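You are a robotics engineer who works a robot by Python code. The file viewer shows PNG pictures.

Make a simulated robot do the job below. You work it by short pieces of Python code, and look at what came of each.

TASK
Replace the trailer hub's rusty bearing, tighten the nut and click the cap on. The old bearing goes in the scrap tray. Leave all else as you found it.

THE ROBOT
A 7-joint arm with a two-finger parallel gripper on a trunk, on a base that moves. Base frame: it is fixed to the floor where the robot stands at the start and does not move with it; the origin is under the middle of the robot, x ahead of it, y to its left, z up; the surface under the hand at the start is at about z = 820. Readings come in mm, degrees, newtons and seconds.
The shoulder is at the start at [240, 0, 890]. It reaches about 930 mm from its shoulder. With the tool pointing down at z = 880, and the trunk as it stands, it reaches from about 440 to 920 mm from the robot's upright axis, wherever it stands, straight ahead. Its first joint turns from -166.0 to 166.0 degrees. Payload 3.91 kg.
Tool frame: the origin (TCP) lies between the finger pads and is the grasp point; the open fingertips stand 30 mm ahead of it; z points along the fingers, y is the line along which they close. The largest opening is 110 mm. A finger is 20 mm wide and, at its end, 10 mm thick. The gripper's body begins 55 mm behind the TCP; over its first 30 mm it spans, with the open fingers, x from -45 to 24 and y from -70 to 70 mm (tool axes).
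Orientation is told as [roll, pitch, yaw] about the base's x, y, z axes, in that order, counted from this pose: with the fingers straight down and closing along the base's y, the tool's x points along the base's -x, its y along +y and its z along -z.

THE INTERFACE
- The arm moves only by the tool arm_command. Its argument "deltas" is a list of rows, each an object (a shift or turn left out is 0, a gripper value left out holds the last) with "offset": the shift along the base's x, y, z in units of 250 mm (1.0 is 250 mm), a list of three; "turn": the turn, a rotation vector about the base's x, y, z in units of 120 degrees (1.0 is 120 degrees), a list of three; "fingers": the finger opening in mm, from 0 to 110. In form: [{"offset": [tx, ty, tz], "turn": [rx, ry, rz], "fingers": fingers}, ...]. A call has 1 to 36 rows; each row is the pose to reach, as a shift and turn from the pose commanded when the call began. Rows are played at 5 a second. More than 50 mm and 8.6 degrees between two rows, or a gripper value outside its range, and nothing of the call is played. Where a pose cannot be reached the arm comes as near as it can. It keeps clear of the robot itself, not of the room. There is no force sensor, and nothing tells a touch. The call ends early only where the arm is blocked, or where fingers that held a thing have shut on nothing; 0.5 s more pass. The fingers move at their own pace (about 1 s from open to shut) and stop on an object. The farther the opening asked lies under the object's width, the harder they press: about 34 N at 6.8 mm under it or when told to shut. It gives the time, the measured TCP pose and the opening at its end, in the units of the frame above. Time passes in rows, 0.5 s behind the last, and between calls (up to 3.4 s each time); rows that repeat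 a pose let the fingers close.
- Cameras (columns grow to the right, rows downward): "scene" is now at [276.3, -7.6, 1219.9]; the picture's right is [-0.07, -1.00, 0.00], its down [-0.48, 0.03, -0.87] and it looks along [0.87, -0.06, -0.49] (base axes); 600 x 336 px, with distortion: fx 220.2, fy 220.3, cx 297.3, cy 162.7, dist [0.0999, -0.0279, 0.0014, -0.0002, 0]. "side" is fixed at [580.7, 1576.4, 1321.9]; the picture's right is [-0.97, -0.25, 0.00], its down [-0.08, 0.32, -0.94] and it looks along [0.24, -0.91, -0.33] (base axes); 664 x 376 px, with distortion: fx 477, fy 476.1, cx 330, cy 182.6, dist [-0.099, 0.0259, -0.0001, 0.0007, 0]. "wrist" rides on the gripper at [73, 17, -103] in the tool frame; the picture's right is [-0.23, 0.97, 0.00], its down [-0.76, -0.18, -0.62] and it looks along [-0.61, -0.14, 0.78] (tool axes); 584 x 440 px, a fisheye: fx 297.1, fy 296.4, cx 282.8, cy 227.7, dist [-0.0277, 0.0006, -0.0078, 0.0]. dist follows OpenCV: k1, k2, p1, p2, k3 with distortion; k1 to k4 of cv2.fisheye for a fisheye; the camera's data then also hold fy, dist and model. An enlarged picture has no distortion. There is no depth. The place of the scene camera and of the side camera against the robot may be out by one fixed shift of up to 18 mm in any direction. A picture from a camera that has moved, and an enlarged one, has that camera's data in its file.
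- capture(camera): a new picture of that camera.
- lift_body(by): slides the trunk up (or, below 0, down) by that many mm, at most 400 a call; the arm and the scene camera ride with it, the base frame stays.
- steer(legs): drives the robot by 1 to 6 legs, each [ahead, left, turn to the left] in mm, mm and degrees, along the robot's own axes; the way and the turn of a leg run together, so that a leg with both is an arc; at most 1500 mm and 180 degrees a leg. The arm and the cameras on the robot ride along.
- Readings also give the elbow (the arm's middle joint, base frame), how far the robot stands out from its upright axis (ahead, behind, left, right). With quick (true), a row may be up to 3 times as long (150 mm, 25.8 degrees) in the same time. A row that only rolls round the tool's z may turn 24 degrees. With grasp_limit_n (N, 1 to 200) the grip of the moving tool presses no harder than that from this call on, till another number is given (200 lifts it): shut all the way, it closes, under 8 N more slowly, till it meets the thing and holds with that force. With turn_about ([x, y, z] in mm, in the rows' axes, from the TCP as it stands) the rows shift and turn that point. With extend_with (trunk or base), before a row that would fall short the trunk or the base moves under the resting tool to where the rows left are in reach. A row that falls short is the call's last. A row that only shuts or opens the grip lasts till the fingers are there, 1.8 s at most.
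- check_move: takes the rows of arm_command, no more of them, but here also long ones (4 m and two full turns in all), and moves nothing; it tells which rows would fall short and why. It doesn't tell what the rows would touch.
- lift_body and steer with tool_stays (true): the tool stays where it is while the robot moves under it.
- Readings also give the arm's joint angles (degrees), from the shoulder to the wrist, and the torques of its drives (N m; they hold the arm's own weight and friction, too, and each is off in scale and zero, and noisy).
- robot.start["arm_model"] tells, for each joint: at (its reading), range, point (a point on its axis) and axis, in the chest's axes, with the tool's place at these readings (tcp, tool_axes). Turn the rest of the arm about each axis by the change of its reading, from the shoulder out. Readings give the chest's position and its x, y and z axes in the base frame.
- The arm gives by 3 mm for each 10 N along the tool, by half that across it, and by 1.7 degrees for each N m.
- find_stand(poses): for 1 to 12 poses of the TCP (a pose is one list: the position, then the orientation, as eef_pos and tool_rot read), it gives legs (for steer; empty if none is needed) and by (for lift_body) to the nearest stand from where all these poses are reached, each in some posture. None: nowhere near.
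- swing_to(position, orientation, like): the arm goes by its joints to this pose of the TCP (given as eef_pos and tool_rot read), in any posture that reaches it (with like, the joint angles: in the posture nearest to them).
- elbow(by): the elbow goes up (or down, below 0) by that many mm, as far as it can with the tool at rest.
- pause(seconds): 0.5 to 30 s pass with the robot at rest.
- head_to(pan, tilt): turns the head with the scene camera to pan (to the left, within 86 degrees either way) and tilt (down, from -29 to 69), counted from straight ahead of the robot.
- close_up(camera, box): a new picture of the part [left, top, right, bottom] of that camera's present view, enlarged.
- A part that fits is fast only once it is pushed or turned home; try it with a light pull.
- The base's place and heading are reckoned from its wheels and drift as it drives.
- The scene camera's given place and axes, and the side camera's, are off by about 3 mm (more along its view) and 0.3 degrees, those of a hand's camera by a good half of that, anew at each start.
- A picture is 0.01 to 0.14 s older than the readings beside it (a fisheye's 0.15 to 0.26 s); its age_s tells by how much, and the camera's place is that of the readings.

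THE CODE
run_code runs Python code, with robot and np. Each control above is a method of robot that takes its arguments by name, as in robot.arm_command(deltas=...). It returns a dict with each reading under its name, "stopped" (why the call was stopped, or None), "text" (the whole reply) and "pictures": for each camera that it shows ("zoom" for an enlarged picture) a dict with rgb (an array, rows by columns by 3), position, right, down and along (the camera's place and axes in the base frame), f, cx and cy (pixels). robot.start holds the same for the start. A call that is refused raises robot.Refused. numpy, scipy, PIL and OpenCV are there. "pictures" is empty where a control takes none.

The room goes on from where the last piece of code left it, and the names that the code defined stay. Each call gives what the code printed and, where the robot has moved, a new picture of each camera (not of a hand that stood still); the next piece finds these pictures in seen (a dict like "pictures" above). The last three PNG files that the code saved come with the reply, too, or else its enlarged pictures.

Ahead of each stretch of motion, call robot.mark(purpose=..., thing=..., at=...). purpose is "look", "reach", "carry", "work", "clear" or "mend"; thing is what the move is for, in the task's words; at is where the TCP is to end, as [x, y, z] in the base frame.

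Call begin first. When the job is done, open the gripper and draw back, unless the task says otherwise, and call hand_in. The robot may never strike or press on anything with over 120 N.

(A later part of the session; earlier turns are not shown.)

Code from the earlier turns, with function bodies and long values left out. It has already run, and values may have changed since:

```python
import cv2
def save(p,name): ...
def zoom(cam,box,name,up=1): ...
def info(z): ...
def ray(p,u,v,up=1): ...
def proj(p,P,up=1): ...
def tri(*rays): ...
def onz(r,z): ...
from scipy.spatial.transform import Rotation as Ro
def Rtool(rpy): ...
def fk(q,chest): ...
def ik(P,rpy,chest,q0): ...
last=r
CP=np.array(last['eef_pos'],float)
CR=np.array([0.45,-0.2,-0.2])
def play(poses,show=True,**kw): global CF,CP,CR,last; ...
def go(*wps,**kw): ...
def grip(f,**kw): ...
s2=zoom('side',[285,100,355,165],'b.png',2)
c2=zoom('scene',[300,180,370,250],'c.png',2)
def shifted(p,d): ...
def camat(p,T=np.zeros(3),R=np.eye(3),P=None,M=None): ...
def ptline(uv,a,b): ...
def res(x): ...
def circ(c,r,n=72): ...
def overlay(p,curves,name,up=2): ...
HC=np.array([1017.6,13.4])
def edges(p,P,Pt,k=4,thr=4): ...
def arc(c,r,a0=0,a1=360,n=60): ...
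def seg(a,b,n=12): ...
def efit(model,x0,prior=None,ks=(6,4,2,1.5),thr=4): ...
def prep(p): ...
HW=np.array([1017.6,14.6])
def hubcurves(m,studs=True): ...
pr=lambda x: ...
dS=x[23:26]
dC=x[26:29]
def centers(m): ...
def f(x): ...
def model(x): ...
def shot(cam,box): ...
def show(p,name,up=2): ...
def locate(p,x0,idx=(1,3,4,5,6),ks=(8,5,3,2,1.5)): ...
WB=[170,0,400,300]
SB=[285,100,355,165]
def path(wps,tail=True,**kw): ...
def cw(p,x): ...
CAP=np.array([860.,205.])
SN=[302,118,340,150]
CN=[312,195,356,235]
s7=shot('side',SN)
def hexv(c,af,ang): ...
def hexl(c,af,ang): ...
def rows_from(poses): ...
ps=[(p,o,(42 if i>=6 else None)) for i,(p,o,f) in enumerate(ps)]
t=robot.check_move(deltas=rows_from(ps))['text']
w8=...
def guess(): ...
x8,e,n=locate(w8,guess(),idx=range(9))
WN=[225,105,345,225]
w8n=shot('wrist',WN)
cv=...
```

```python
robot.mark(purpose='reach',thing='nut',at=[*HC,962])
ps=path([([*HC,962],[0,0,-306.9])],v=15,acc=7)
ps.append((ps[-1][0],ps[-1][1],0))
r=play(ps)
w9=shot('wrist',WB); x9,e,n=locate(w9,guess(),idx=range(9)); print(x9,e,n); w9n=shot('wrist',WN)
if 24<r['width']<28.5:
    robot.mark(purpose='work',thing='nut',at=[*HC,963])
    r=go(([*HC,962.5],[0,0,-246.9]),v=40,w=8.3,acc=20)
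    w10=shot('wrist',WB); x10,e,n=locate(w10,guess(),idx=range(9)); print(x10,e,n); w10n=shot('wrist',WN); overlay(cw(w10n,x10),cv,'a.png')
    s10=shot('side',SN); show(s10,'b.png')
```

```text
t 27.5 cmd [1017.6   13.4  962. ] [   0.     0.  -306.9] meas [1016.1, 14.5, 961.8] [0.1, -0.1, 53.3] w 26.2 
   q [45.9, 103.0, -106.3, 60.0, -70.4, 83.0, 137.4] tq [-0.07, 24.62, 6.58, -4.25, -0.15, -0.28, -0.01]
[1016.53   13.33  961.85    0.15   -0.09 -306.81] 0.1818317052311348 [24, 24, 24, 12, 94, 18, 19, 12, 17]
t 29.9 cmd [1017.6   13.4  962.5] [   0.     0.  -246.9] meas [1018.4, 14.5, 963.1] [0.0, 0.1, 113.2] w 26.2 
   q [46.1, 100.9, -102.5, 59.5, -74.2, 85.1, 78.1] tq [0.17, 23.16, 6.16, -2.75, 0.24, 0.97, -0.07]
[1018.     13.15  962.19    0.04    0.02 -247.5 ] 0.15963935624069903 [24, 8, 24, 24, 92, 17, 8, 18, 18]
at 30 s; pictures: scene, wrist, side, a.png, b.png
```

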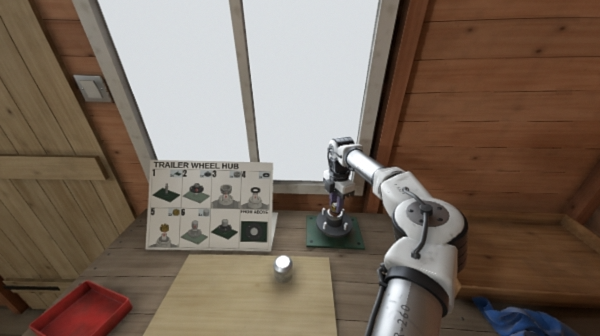

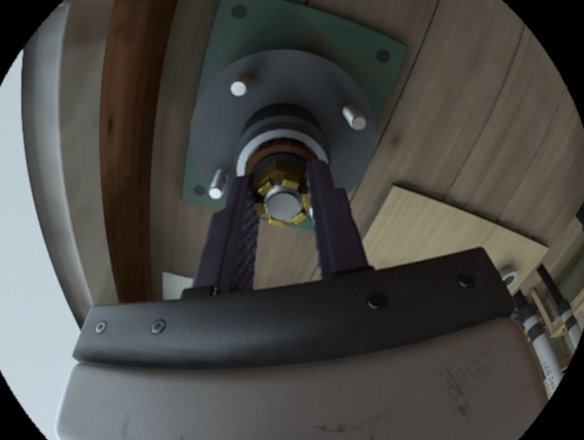

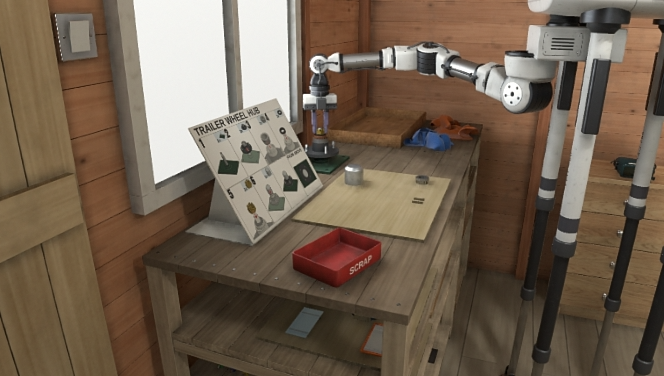

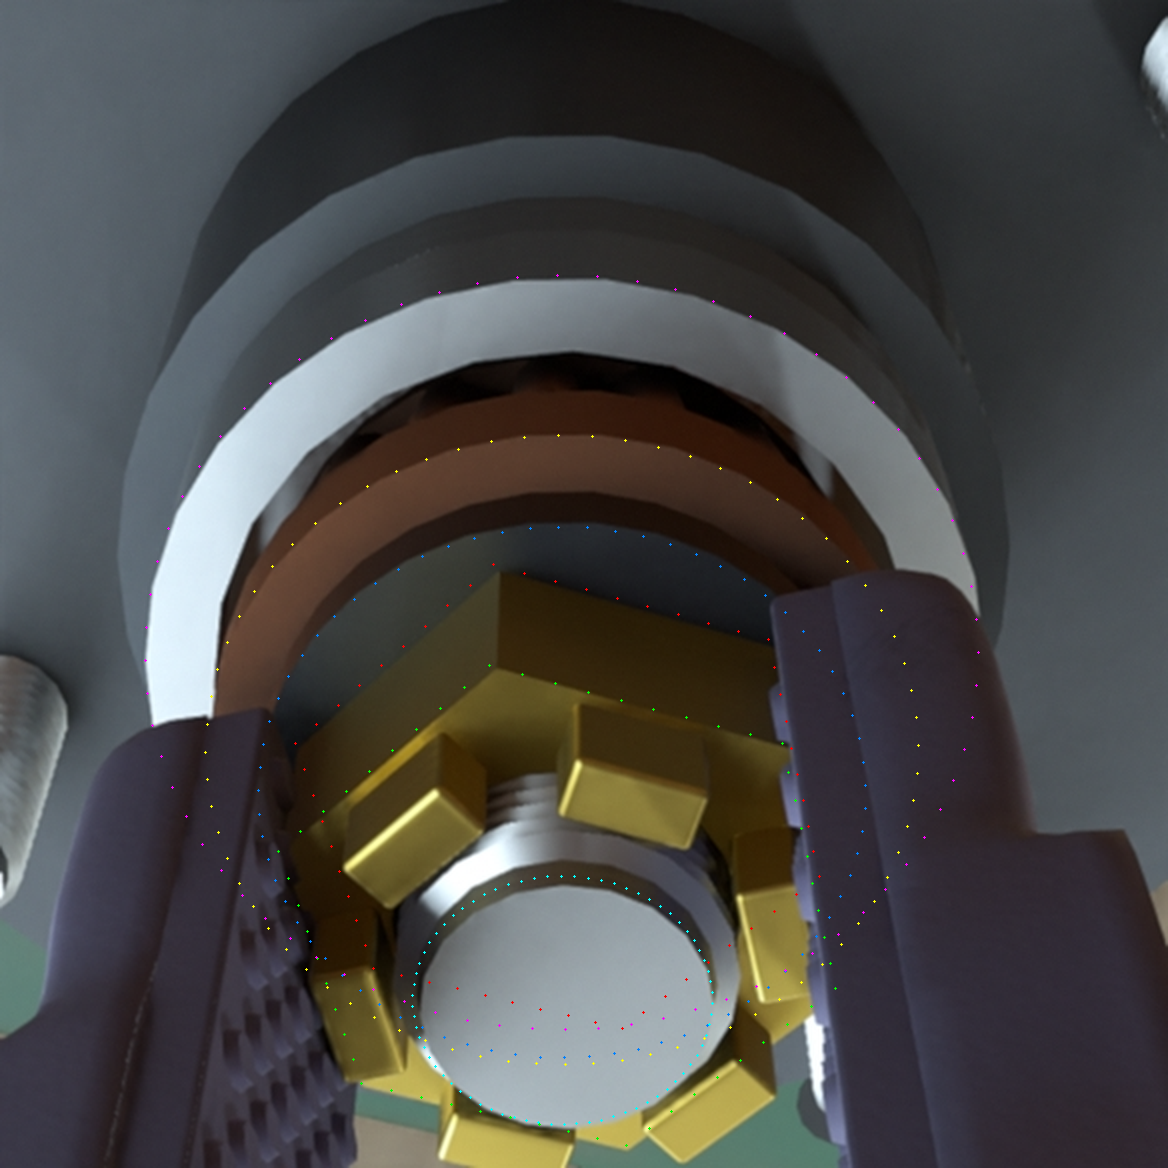

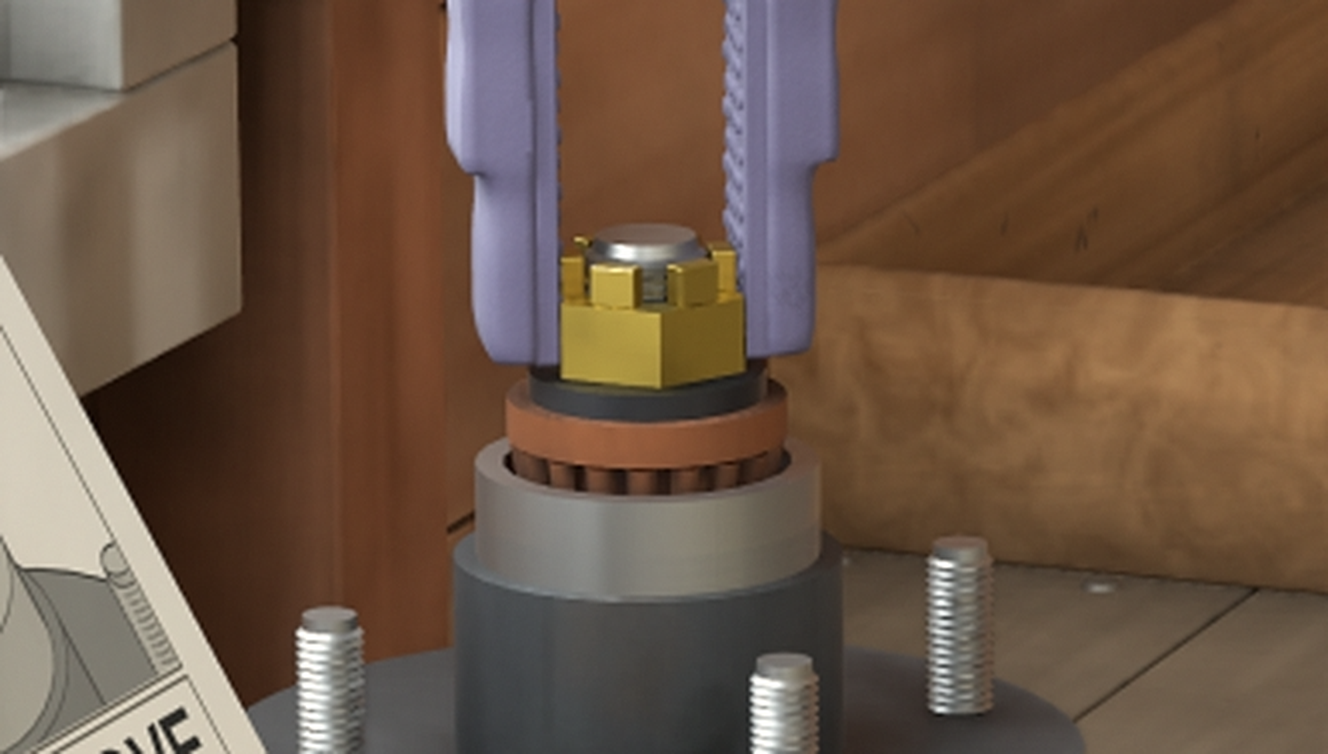

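```python
def nutrise(s,ref=s7,box=(290,128,362,192)):
    a=cv2.resize(ref['rgb'][box[1]:box[3],box[0]:box[2]],None,fx=4,fy=4,interpolation=cv2.INTER_CUBIC)
    b=cv2.resize(s['rgb'][:box[3]+20,box[0]-8:box[2]+8],None,fx=4,fy=4,interpolation=cv2.INTER_CUBIC)
    m=cv2.matchTemplate(b,a,cv2.TM_CCOEFF_NORMED); _,mx,_,l=cv2.minMaxLoc(m)
    return round((box[1]-l[1]/4)/3.31,2),round((l[0]/4-8)/3.4,2),round(mx,2)
print(nutrise(s10))
def turnrows(yaw1,z1,ctr,ecc=0.,w=20.,f=None,tail=True):
    y0=CR[2]; ps=path([([CP[0],CP[1],z1],[0,0,yaw1])],v=40,w=w,acc=16,f=f,tail=tail)
    tx=lambda y:np.array([-np.cos(np.radians(y)),-np.sin(np.radians(y))])
    d0=CP[:2]-(np.array(ctr)+ecc*tx(y0)); out=[]
    for p,o,ff in ps:
        k=max(0,1-abs(o[2]-y0)/40); out.append((np.r_[np.array(ctr)+ecc*tx(o[2])+k*d0,p[2]],o,ff))
    return out
HC=np.array([1017.8,14.0])
robot.mark(purpose='work',thing='nut',at=[*HC,964])
ps=turnrows(-6.9,964.3,HC,1.5); print(len(ps))
try: r=play(ps)
except robot.Refused as ex: print('refused',ex)
w11=shot('wrist',WB); x11,e,n=locate(w11,guess(),idx=range(9)); print(x11,e,n); w11n=shot('wrist',WN); overlay(cw(w11n,x11),cv,'a.png')
s11=shot('side',SN); show(s11,'b.png'); c11=shot('scene',CN); show(c11,'c.png')
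```

```text
(0.23, 0.07, 0.85)
16
t 33.3 cmd [1016.31   14.18  964.3 ] [ 0.   0.  -6.9] meas [1015.9, 17.3, 963.9] [0.1, 0.0, -7.0] w 26.2 
   q [47.4, 95.7, -92.8, 60.6, -83.5, 90.3, -160.2] tq [2.35, 25.72, 7.47, -2.37, -0.68, 0.14, -0.05]
[1015.92   15.02  963.23    0.14   -0.06   -8.41] 0.12752239209561553 [24, 24, 24, 24, 95, 8, 17, 17, 11]
at 33 s; pictures: scene, wrist, side, a.png, b.png, c.png
```

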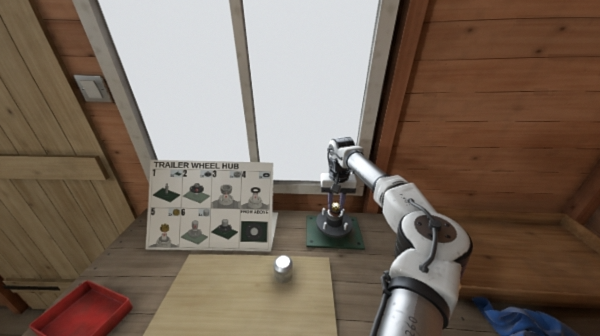

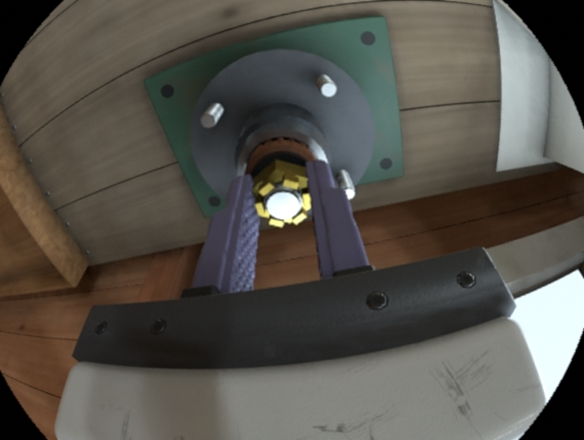

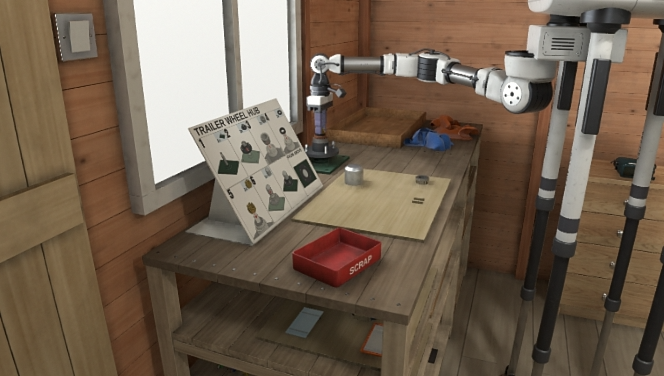

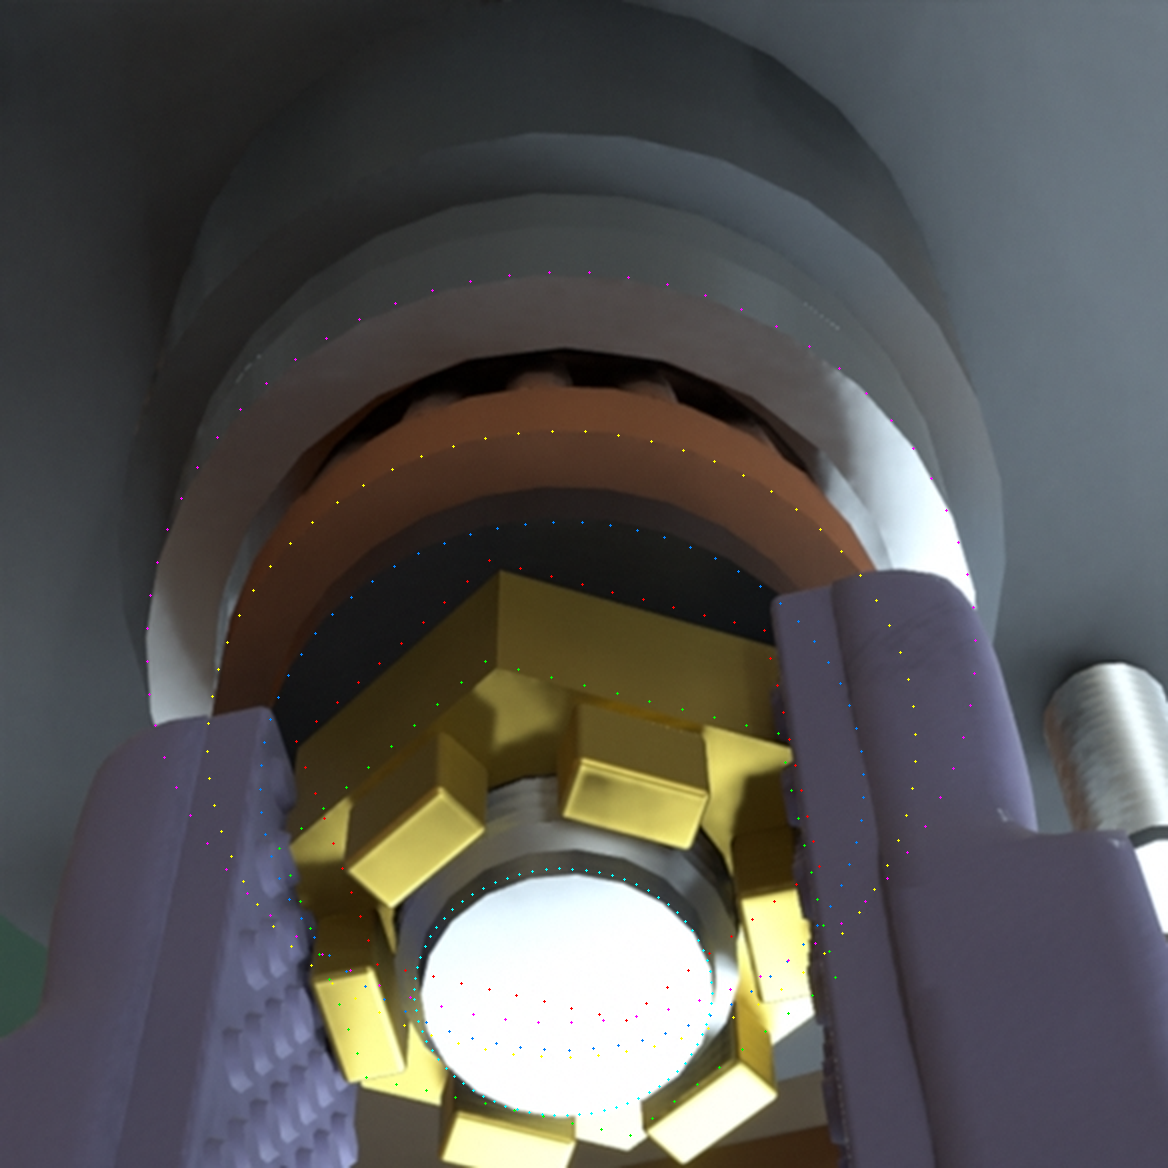

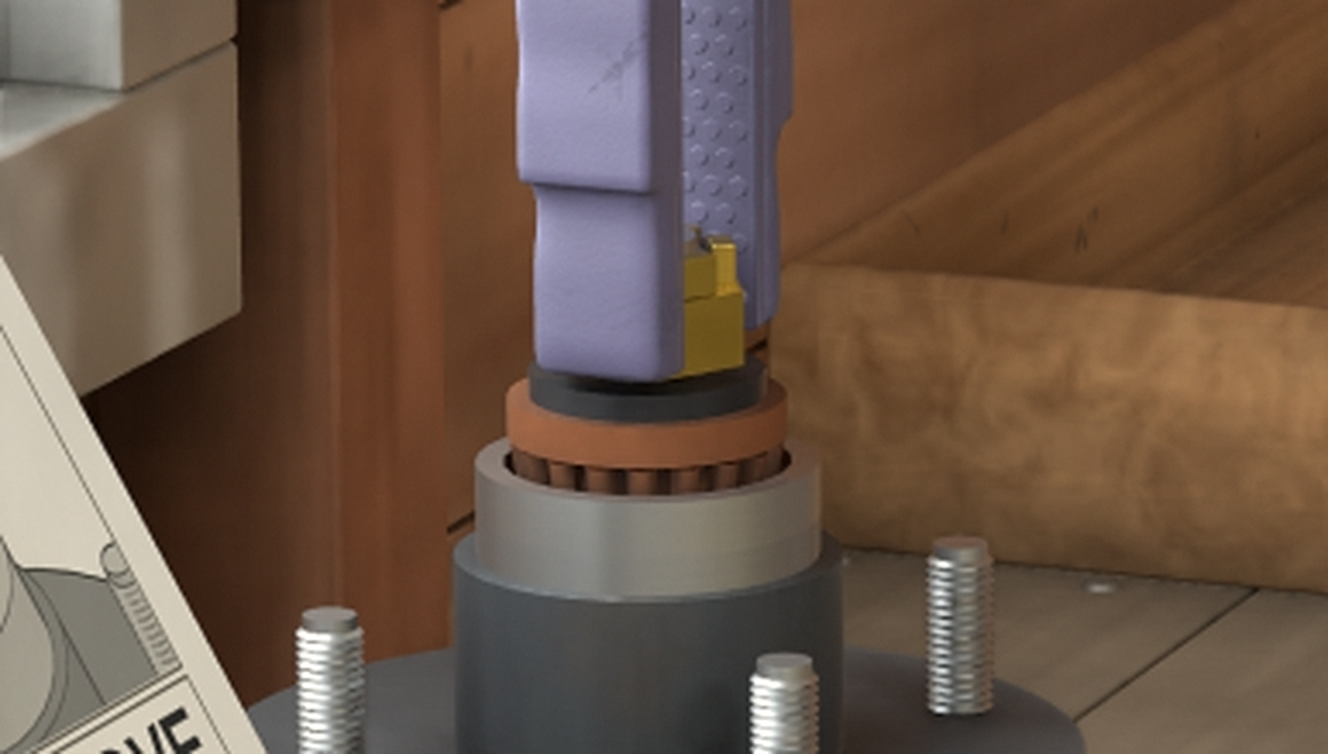

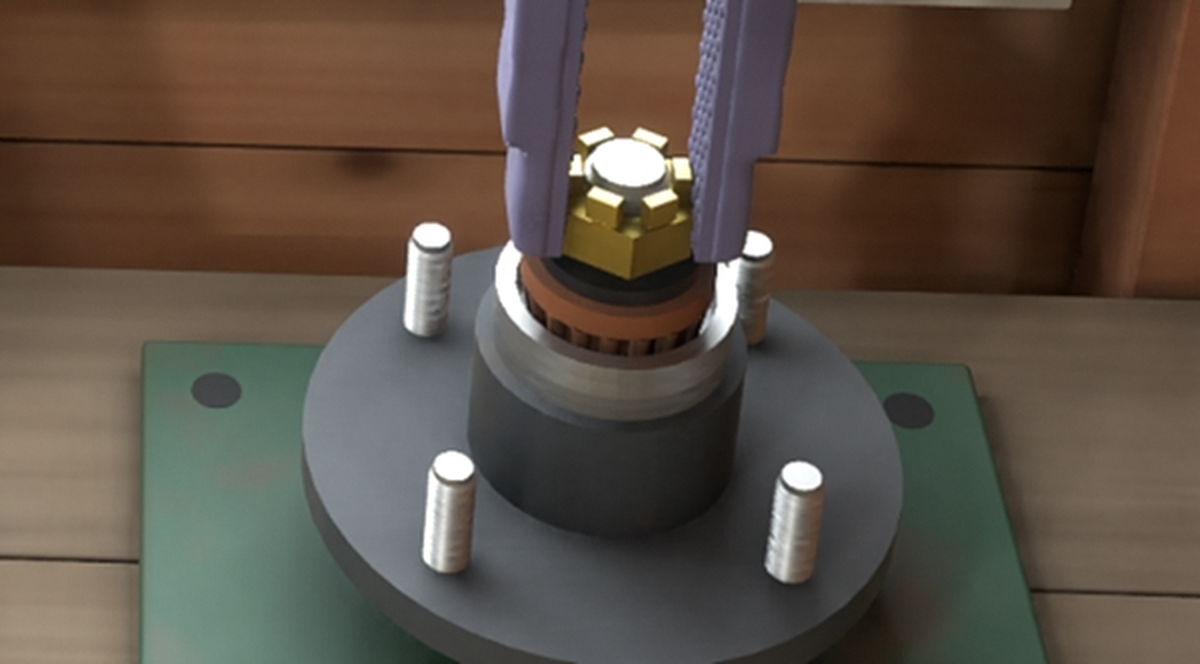

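```python
def here():
    w=shot('wrist',WB); x,e,n=locate(w,guess(),idx=range(9)); print('   vis',x,round(e,2),n); return x,w
robot.mark(purpose='work',thing='nut',at=[*HC,963.2])
ps=[(CP.copy(),CR.copy(),42)]+turnrows(-306.9,963.2,HC,0,w=23,f=42)
r=play(ps); x12,w12=here(); w12n=shot('wrist',WN); overlay(cw(w12n,x12),cv,'a.png'); s12=shot('side',SN); show(s12,'b.png')
```

```text
t 37.6 cmd [1017.8   14.   963.2] [   0.     0.  -306.9] meas [1016.6, 17.0, 964.1] [-0.4, 0.1, 52.9] w 42.0 
   q [45.9, 103.2, -106.2, 60.5, -70.6, 82.7, 138.3] tq [0.24, 24.46, 6.14, -3.23, 0.09, -0.14, -0.01]
   vis [1017.12   14.9   962.81   -0.26   -0.09 -306.71] 0.17 [24, 24, 24, 9, 94, 17, 18, 11, 16]
at 38 s; pictures: scene, wrist, side, a.png, b.png
```

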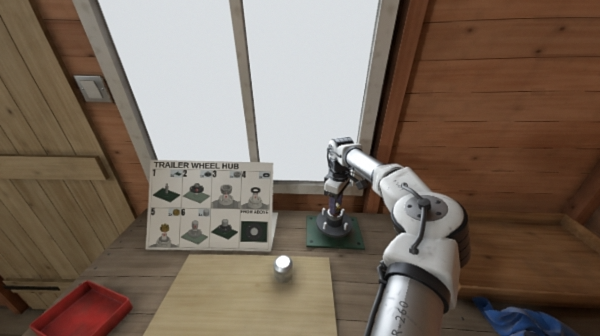

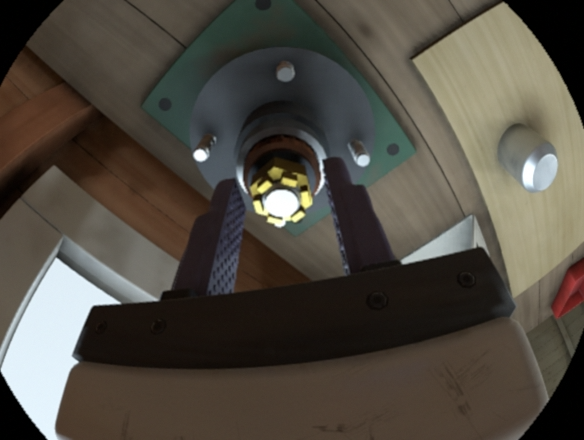

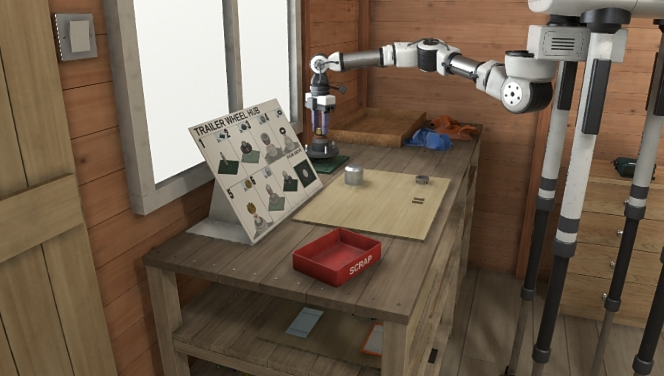

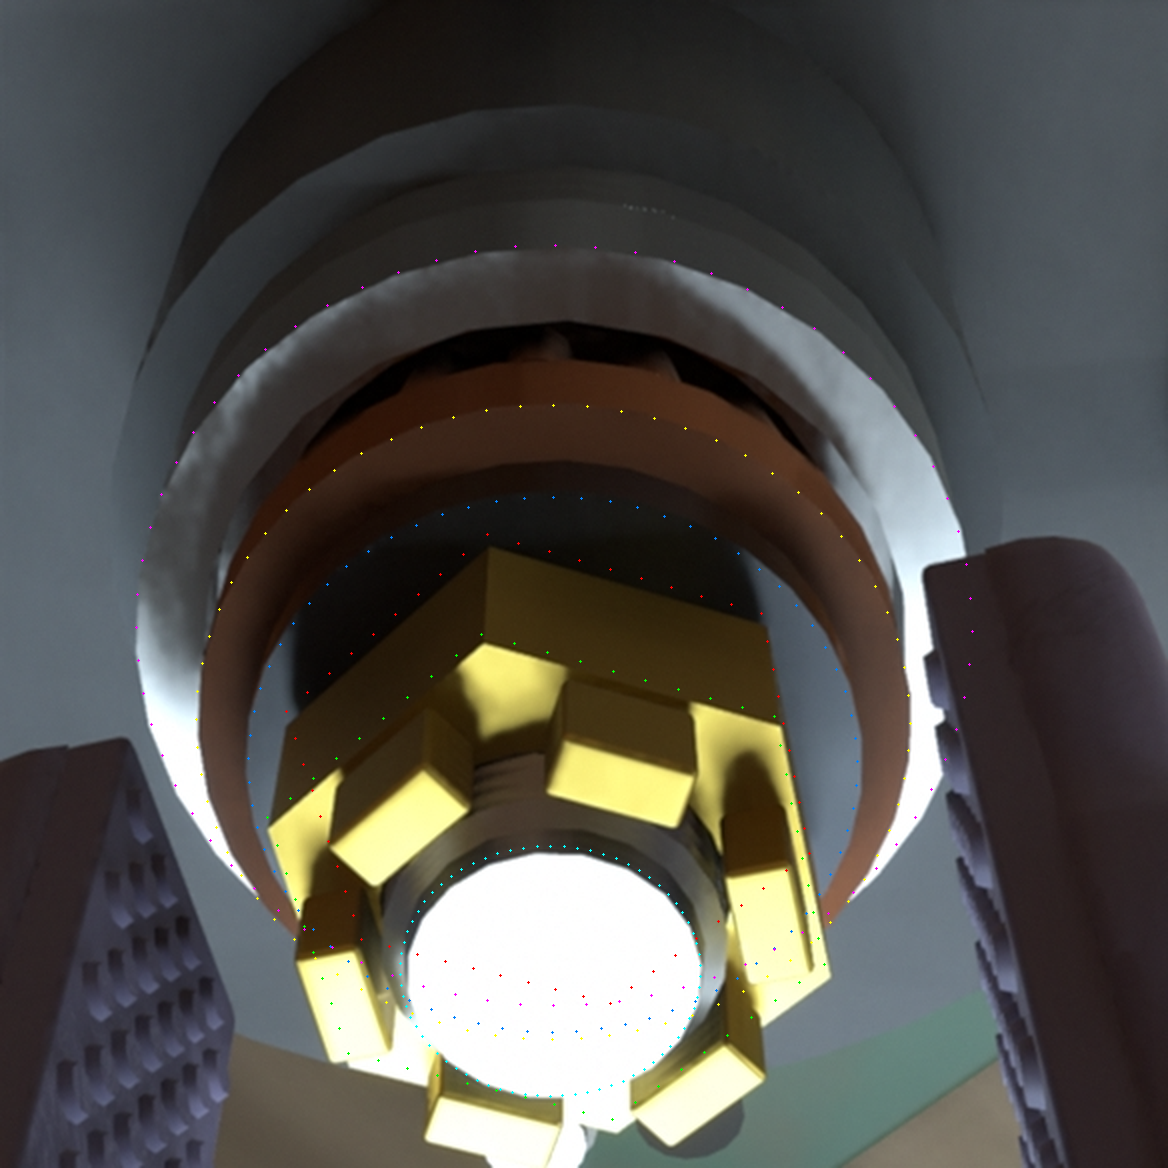

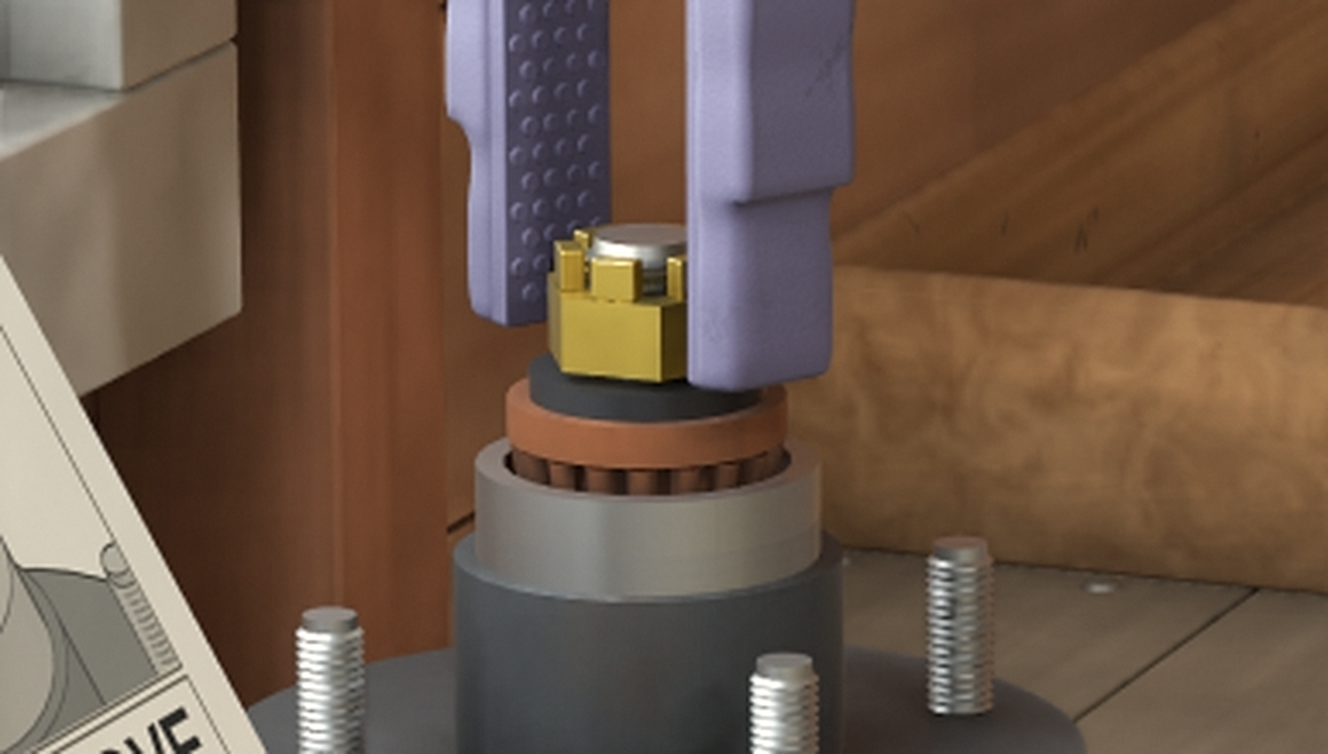

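```python
HC=np.array([1017.9,13.6])
robot.mark(purpose='work',thing='nut',at=[*HC,967])
ps=[(CP.copy(),CR.copy(),0)]+turnrows(-6.9,967,HC,0,w=20,f=0)
r=play(ps); x13,w13=here(); w13n=shot('wrist',WN); overlay(cw(w13n,x13),cv,'a.png'); s13=shot('side',SN); show(s13,'b.png'); c13=shot('scene',CN); show(c13,'c.png')
```

```text
t 42.2 cmd [1017.9   13.6  967. ] [ 0.   0.  -6.9] meas [1016.8, 15.5, 964.3] [-0.2, 0.0, -6.7] w 26.2 
   q [47.0, 95.8, -92.8, 60.0, -83.7, 90.5, -160.8] tq [2.28, 26.95, 7.85, -2.25, -0.62, 0.26, 0.01]
   vis [1017.51   14.86  964.06   -0.12   -0.05   -8.51] 0.12 [24, 24, 24, 24, 98, 11, 17, 16, 4]
at 42 s; pictures: scene, wrist, side, a.png, b.png, c.png
```

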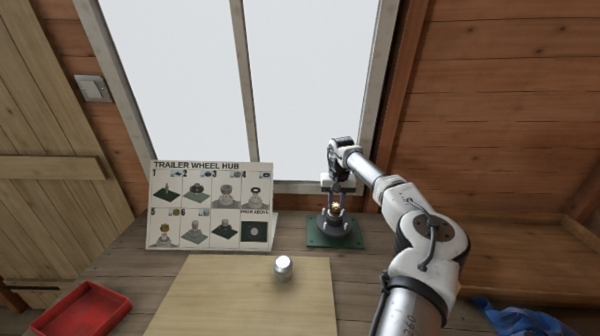

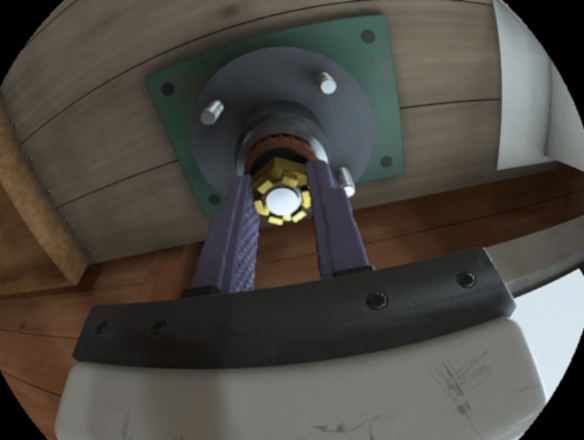

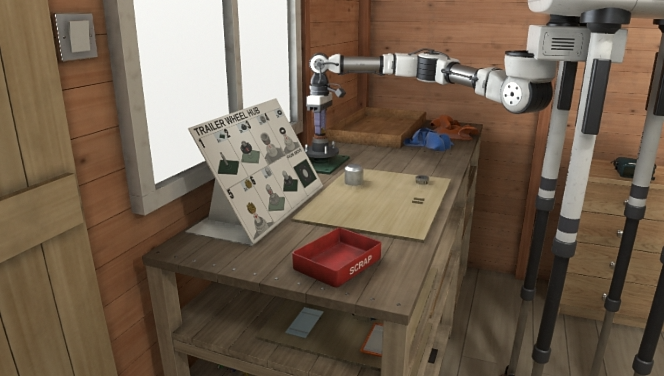

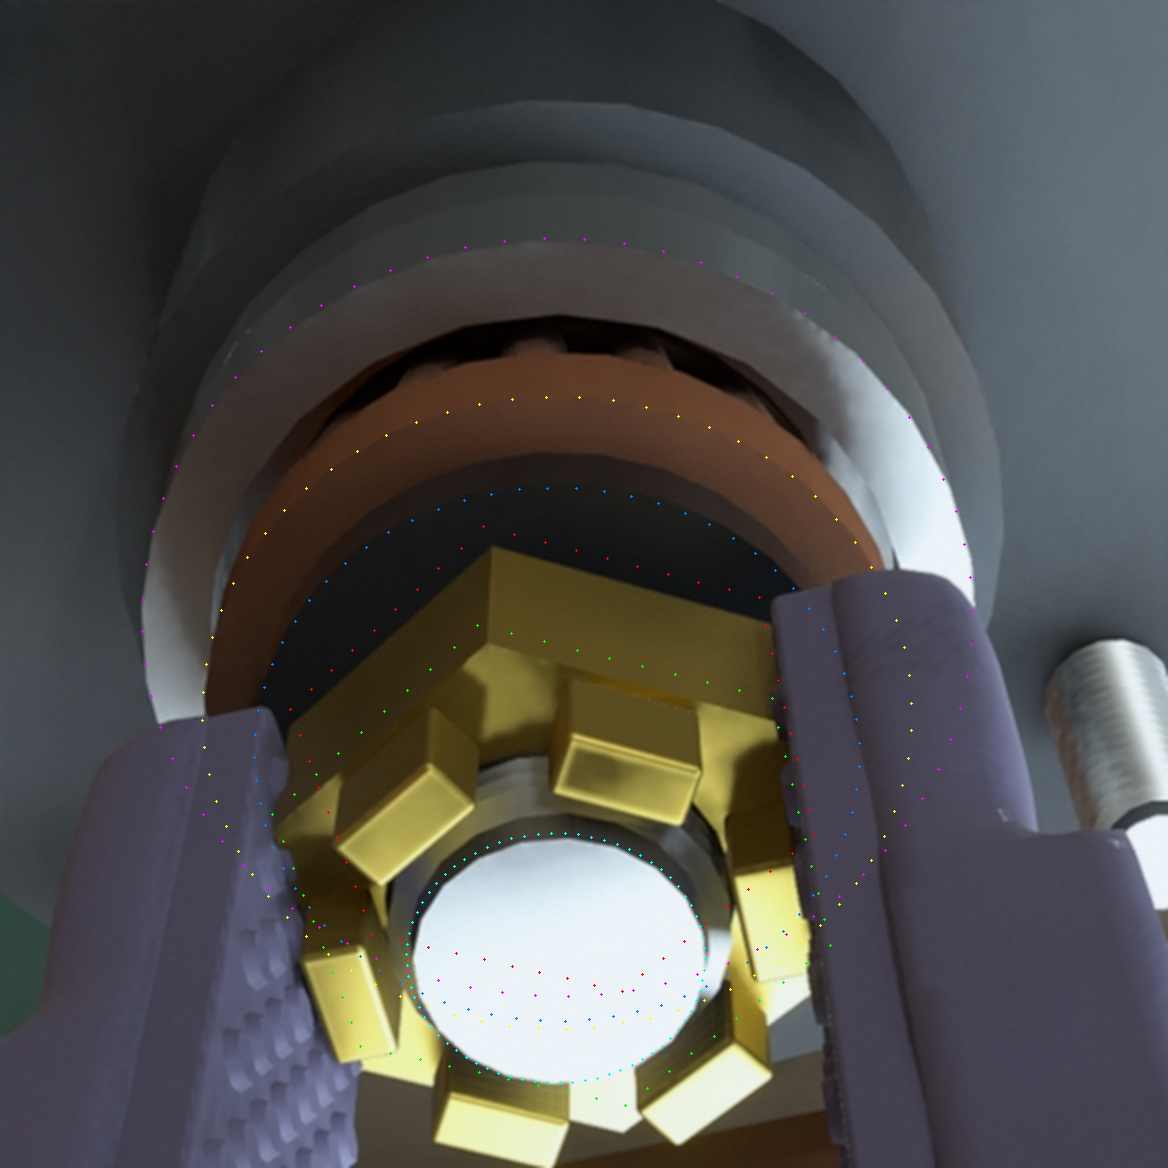

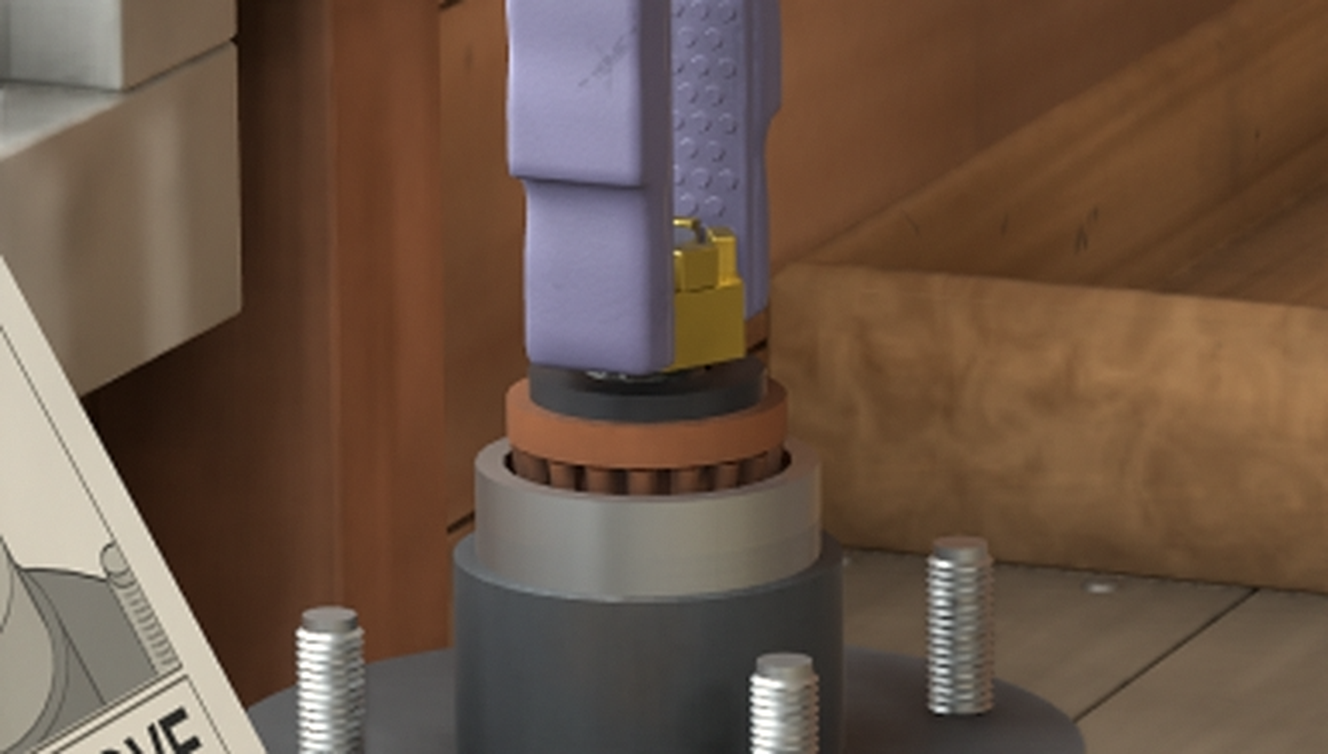

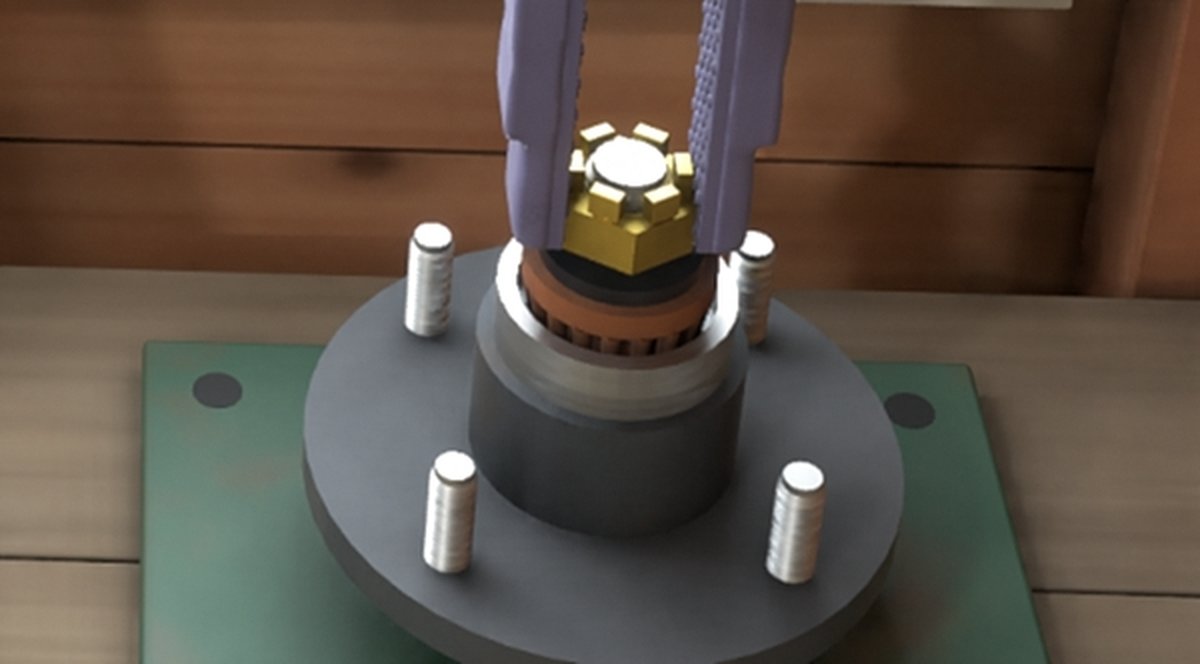

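```python
nutdeg=600
def unscrew():
    global nutdeg
    z=962.1+nutdeg/360*1.5
    robot.mark(purpose='work',thing='nut',at=[*HC,z+3.8])
    play([(np.r_[CP[:2],z],CR.copy(),42)]+[(np.r_[p[:2],z],o,f) for p,o,f in turnrows(-306.9,z,HC,0,w=23,f=42)])
    xa,wa=here()
    if last['stopped'] or np.linalg.norm(xa[:2]-HW)>2: return 'off'
    play([(CP.copy(),CR.copy(),0)]+turnrows(-6.9,z+3.8,HC,0,w=20,f=0))
    if last['stopped']: return 'stopped'
    nutdeg+=300
    xb,wb=here(); print('rise',xb[2]-xa[2],'deg',nutdeg)
    return 'free' if xb[2]-xa[2]>2.2 else 'held'
for i in range(2):
    st=unscrew(); print(st)
    if st!='held': break
x14,w14=here(); w14n=shot('wrist',WN); overlay(cw(w14n,x14),cv,'a.png'); s14=shot('side',SN); show(s14,'b.png'); c14=shot('scene',CN); show(c14,'c.png')
```

```text
t 45.9 cmd [1017.9   13.6  964.6] [   0.     0.  -306.9] meas [1016.7, 15.3, 963.4] [-0.1, 0.1, 53.1] w 41.9 
   q [45.9, 103.1, -105.9, 60.1, -70.8, 83.2, 137.8] tq [-0.35, 24.47, 6.6, -3.96, 0.08, 0.11, -0.06]
   vis [1017.12   13.69  963.86   -0.13   -0.03 -306.1 ] 0.19 [24, 24, 24, 6, 92, 15, 18, 13, 18]
t 50.6 cmd [1017.9   13.6  968.4] [ 0.   0.  -6.9] meas [1015.9, 16.0, 966.3] [0.0, 0.2, -6.7] w 26.0 
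   q [47.0, 95.8, -92.6, 59.9, -83.6, 90.9, -160.7] tq [1.34, 27.05, 8.52, -3.03, -0.62, -0.73, -0.08]
   vis [1016.64   14.98  965.84   -0.03    0.06   -8.03] 0.12 [24, 24, 24, 24, 91, 12, 17, 16, 6]
rise 1.9735716982319218 deg 900
held
t 54.3 cmd [1017.9    13.6   965.85] [   0.     0.  -306.9] meas [1016.0, 14.7, 965.7] [0.1, 0.1, 52.9] w 42.1 
   q [45.9, 103.0, -105.7, 59.9, -70.8, 83.4, 138.0] tq [0.07, 24.35, 6.76, -3.8, 0.12, 0.07, -0.1]
   vis [1017.45   14.8   964.91    0.03   -0.03 -305.84] 0.16 [24, 24, 24, 7, 90, 12, 19, 9, 14]
t 59.3 cmd [1017.9    13.6   969.65] [ 0.   0.  -6.9] meas [1016.2, 15.4, 966.4] [0.2, 0.2, -6.7] w 26.0 
   q [47.2, 95.8, -92.5, 60.2, -83.6, 90.8, -160.6] tq [2.05, 28.29, 8.6, -3.39, -0.65, 0.12, -0.05]
   vis [1016.71   14.91  966.43    0.06    0.01   -7.08] 0.12 [24, 24, 24, 24, 91, 10, 17, 16, 9]
rise 1.5195828096917694 deg 1200
held
   vis [1016.71   14.93  966.43    0.05    0.01   -7.08] 0.13 [24, 24, 24, 24, 91, 10, 17, 16, 8]
at 59 s; pictures: scene, wrist, side, a.png, b.png, c.png
```

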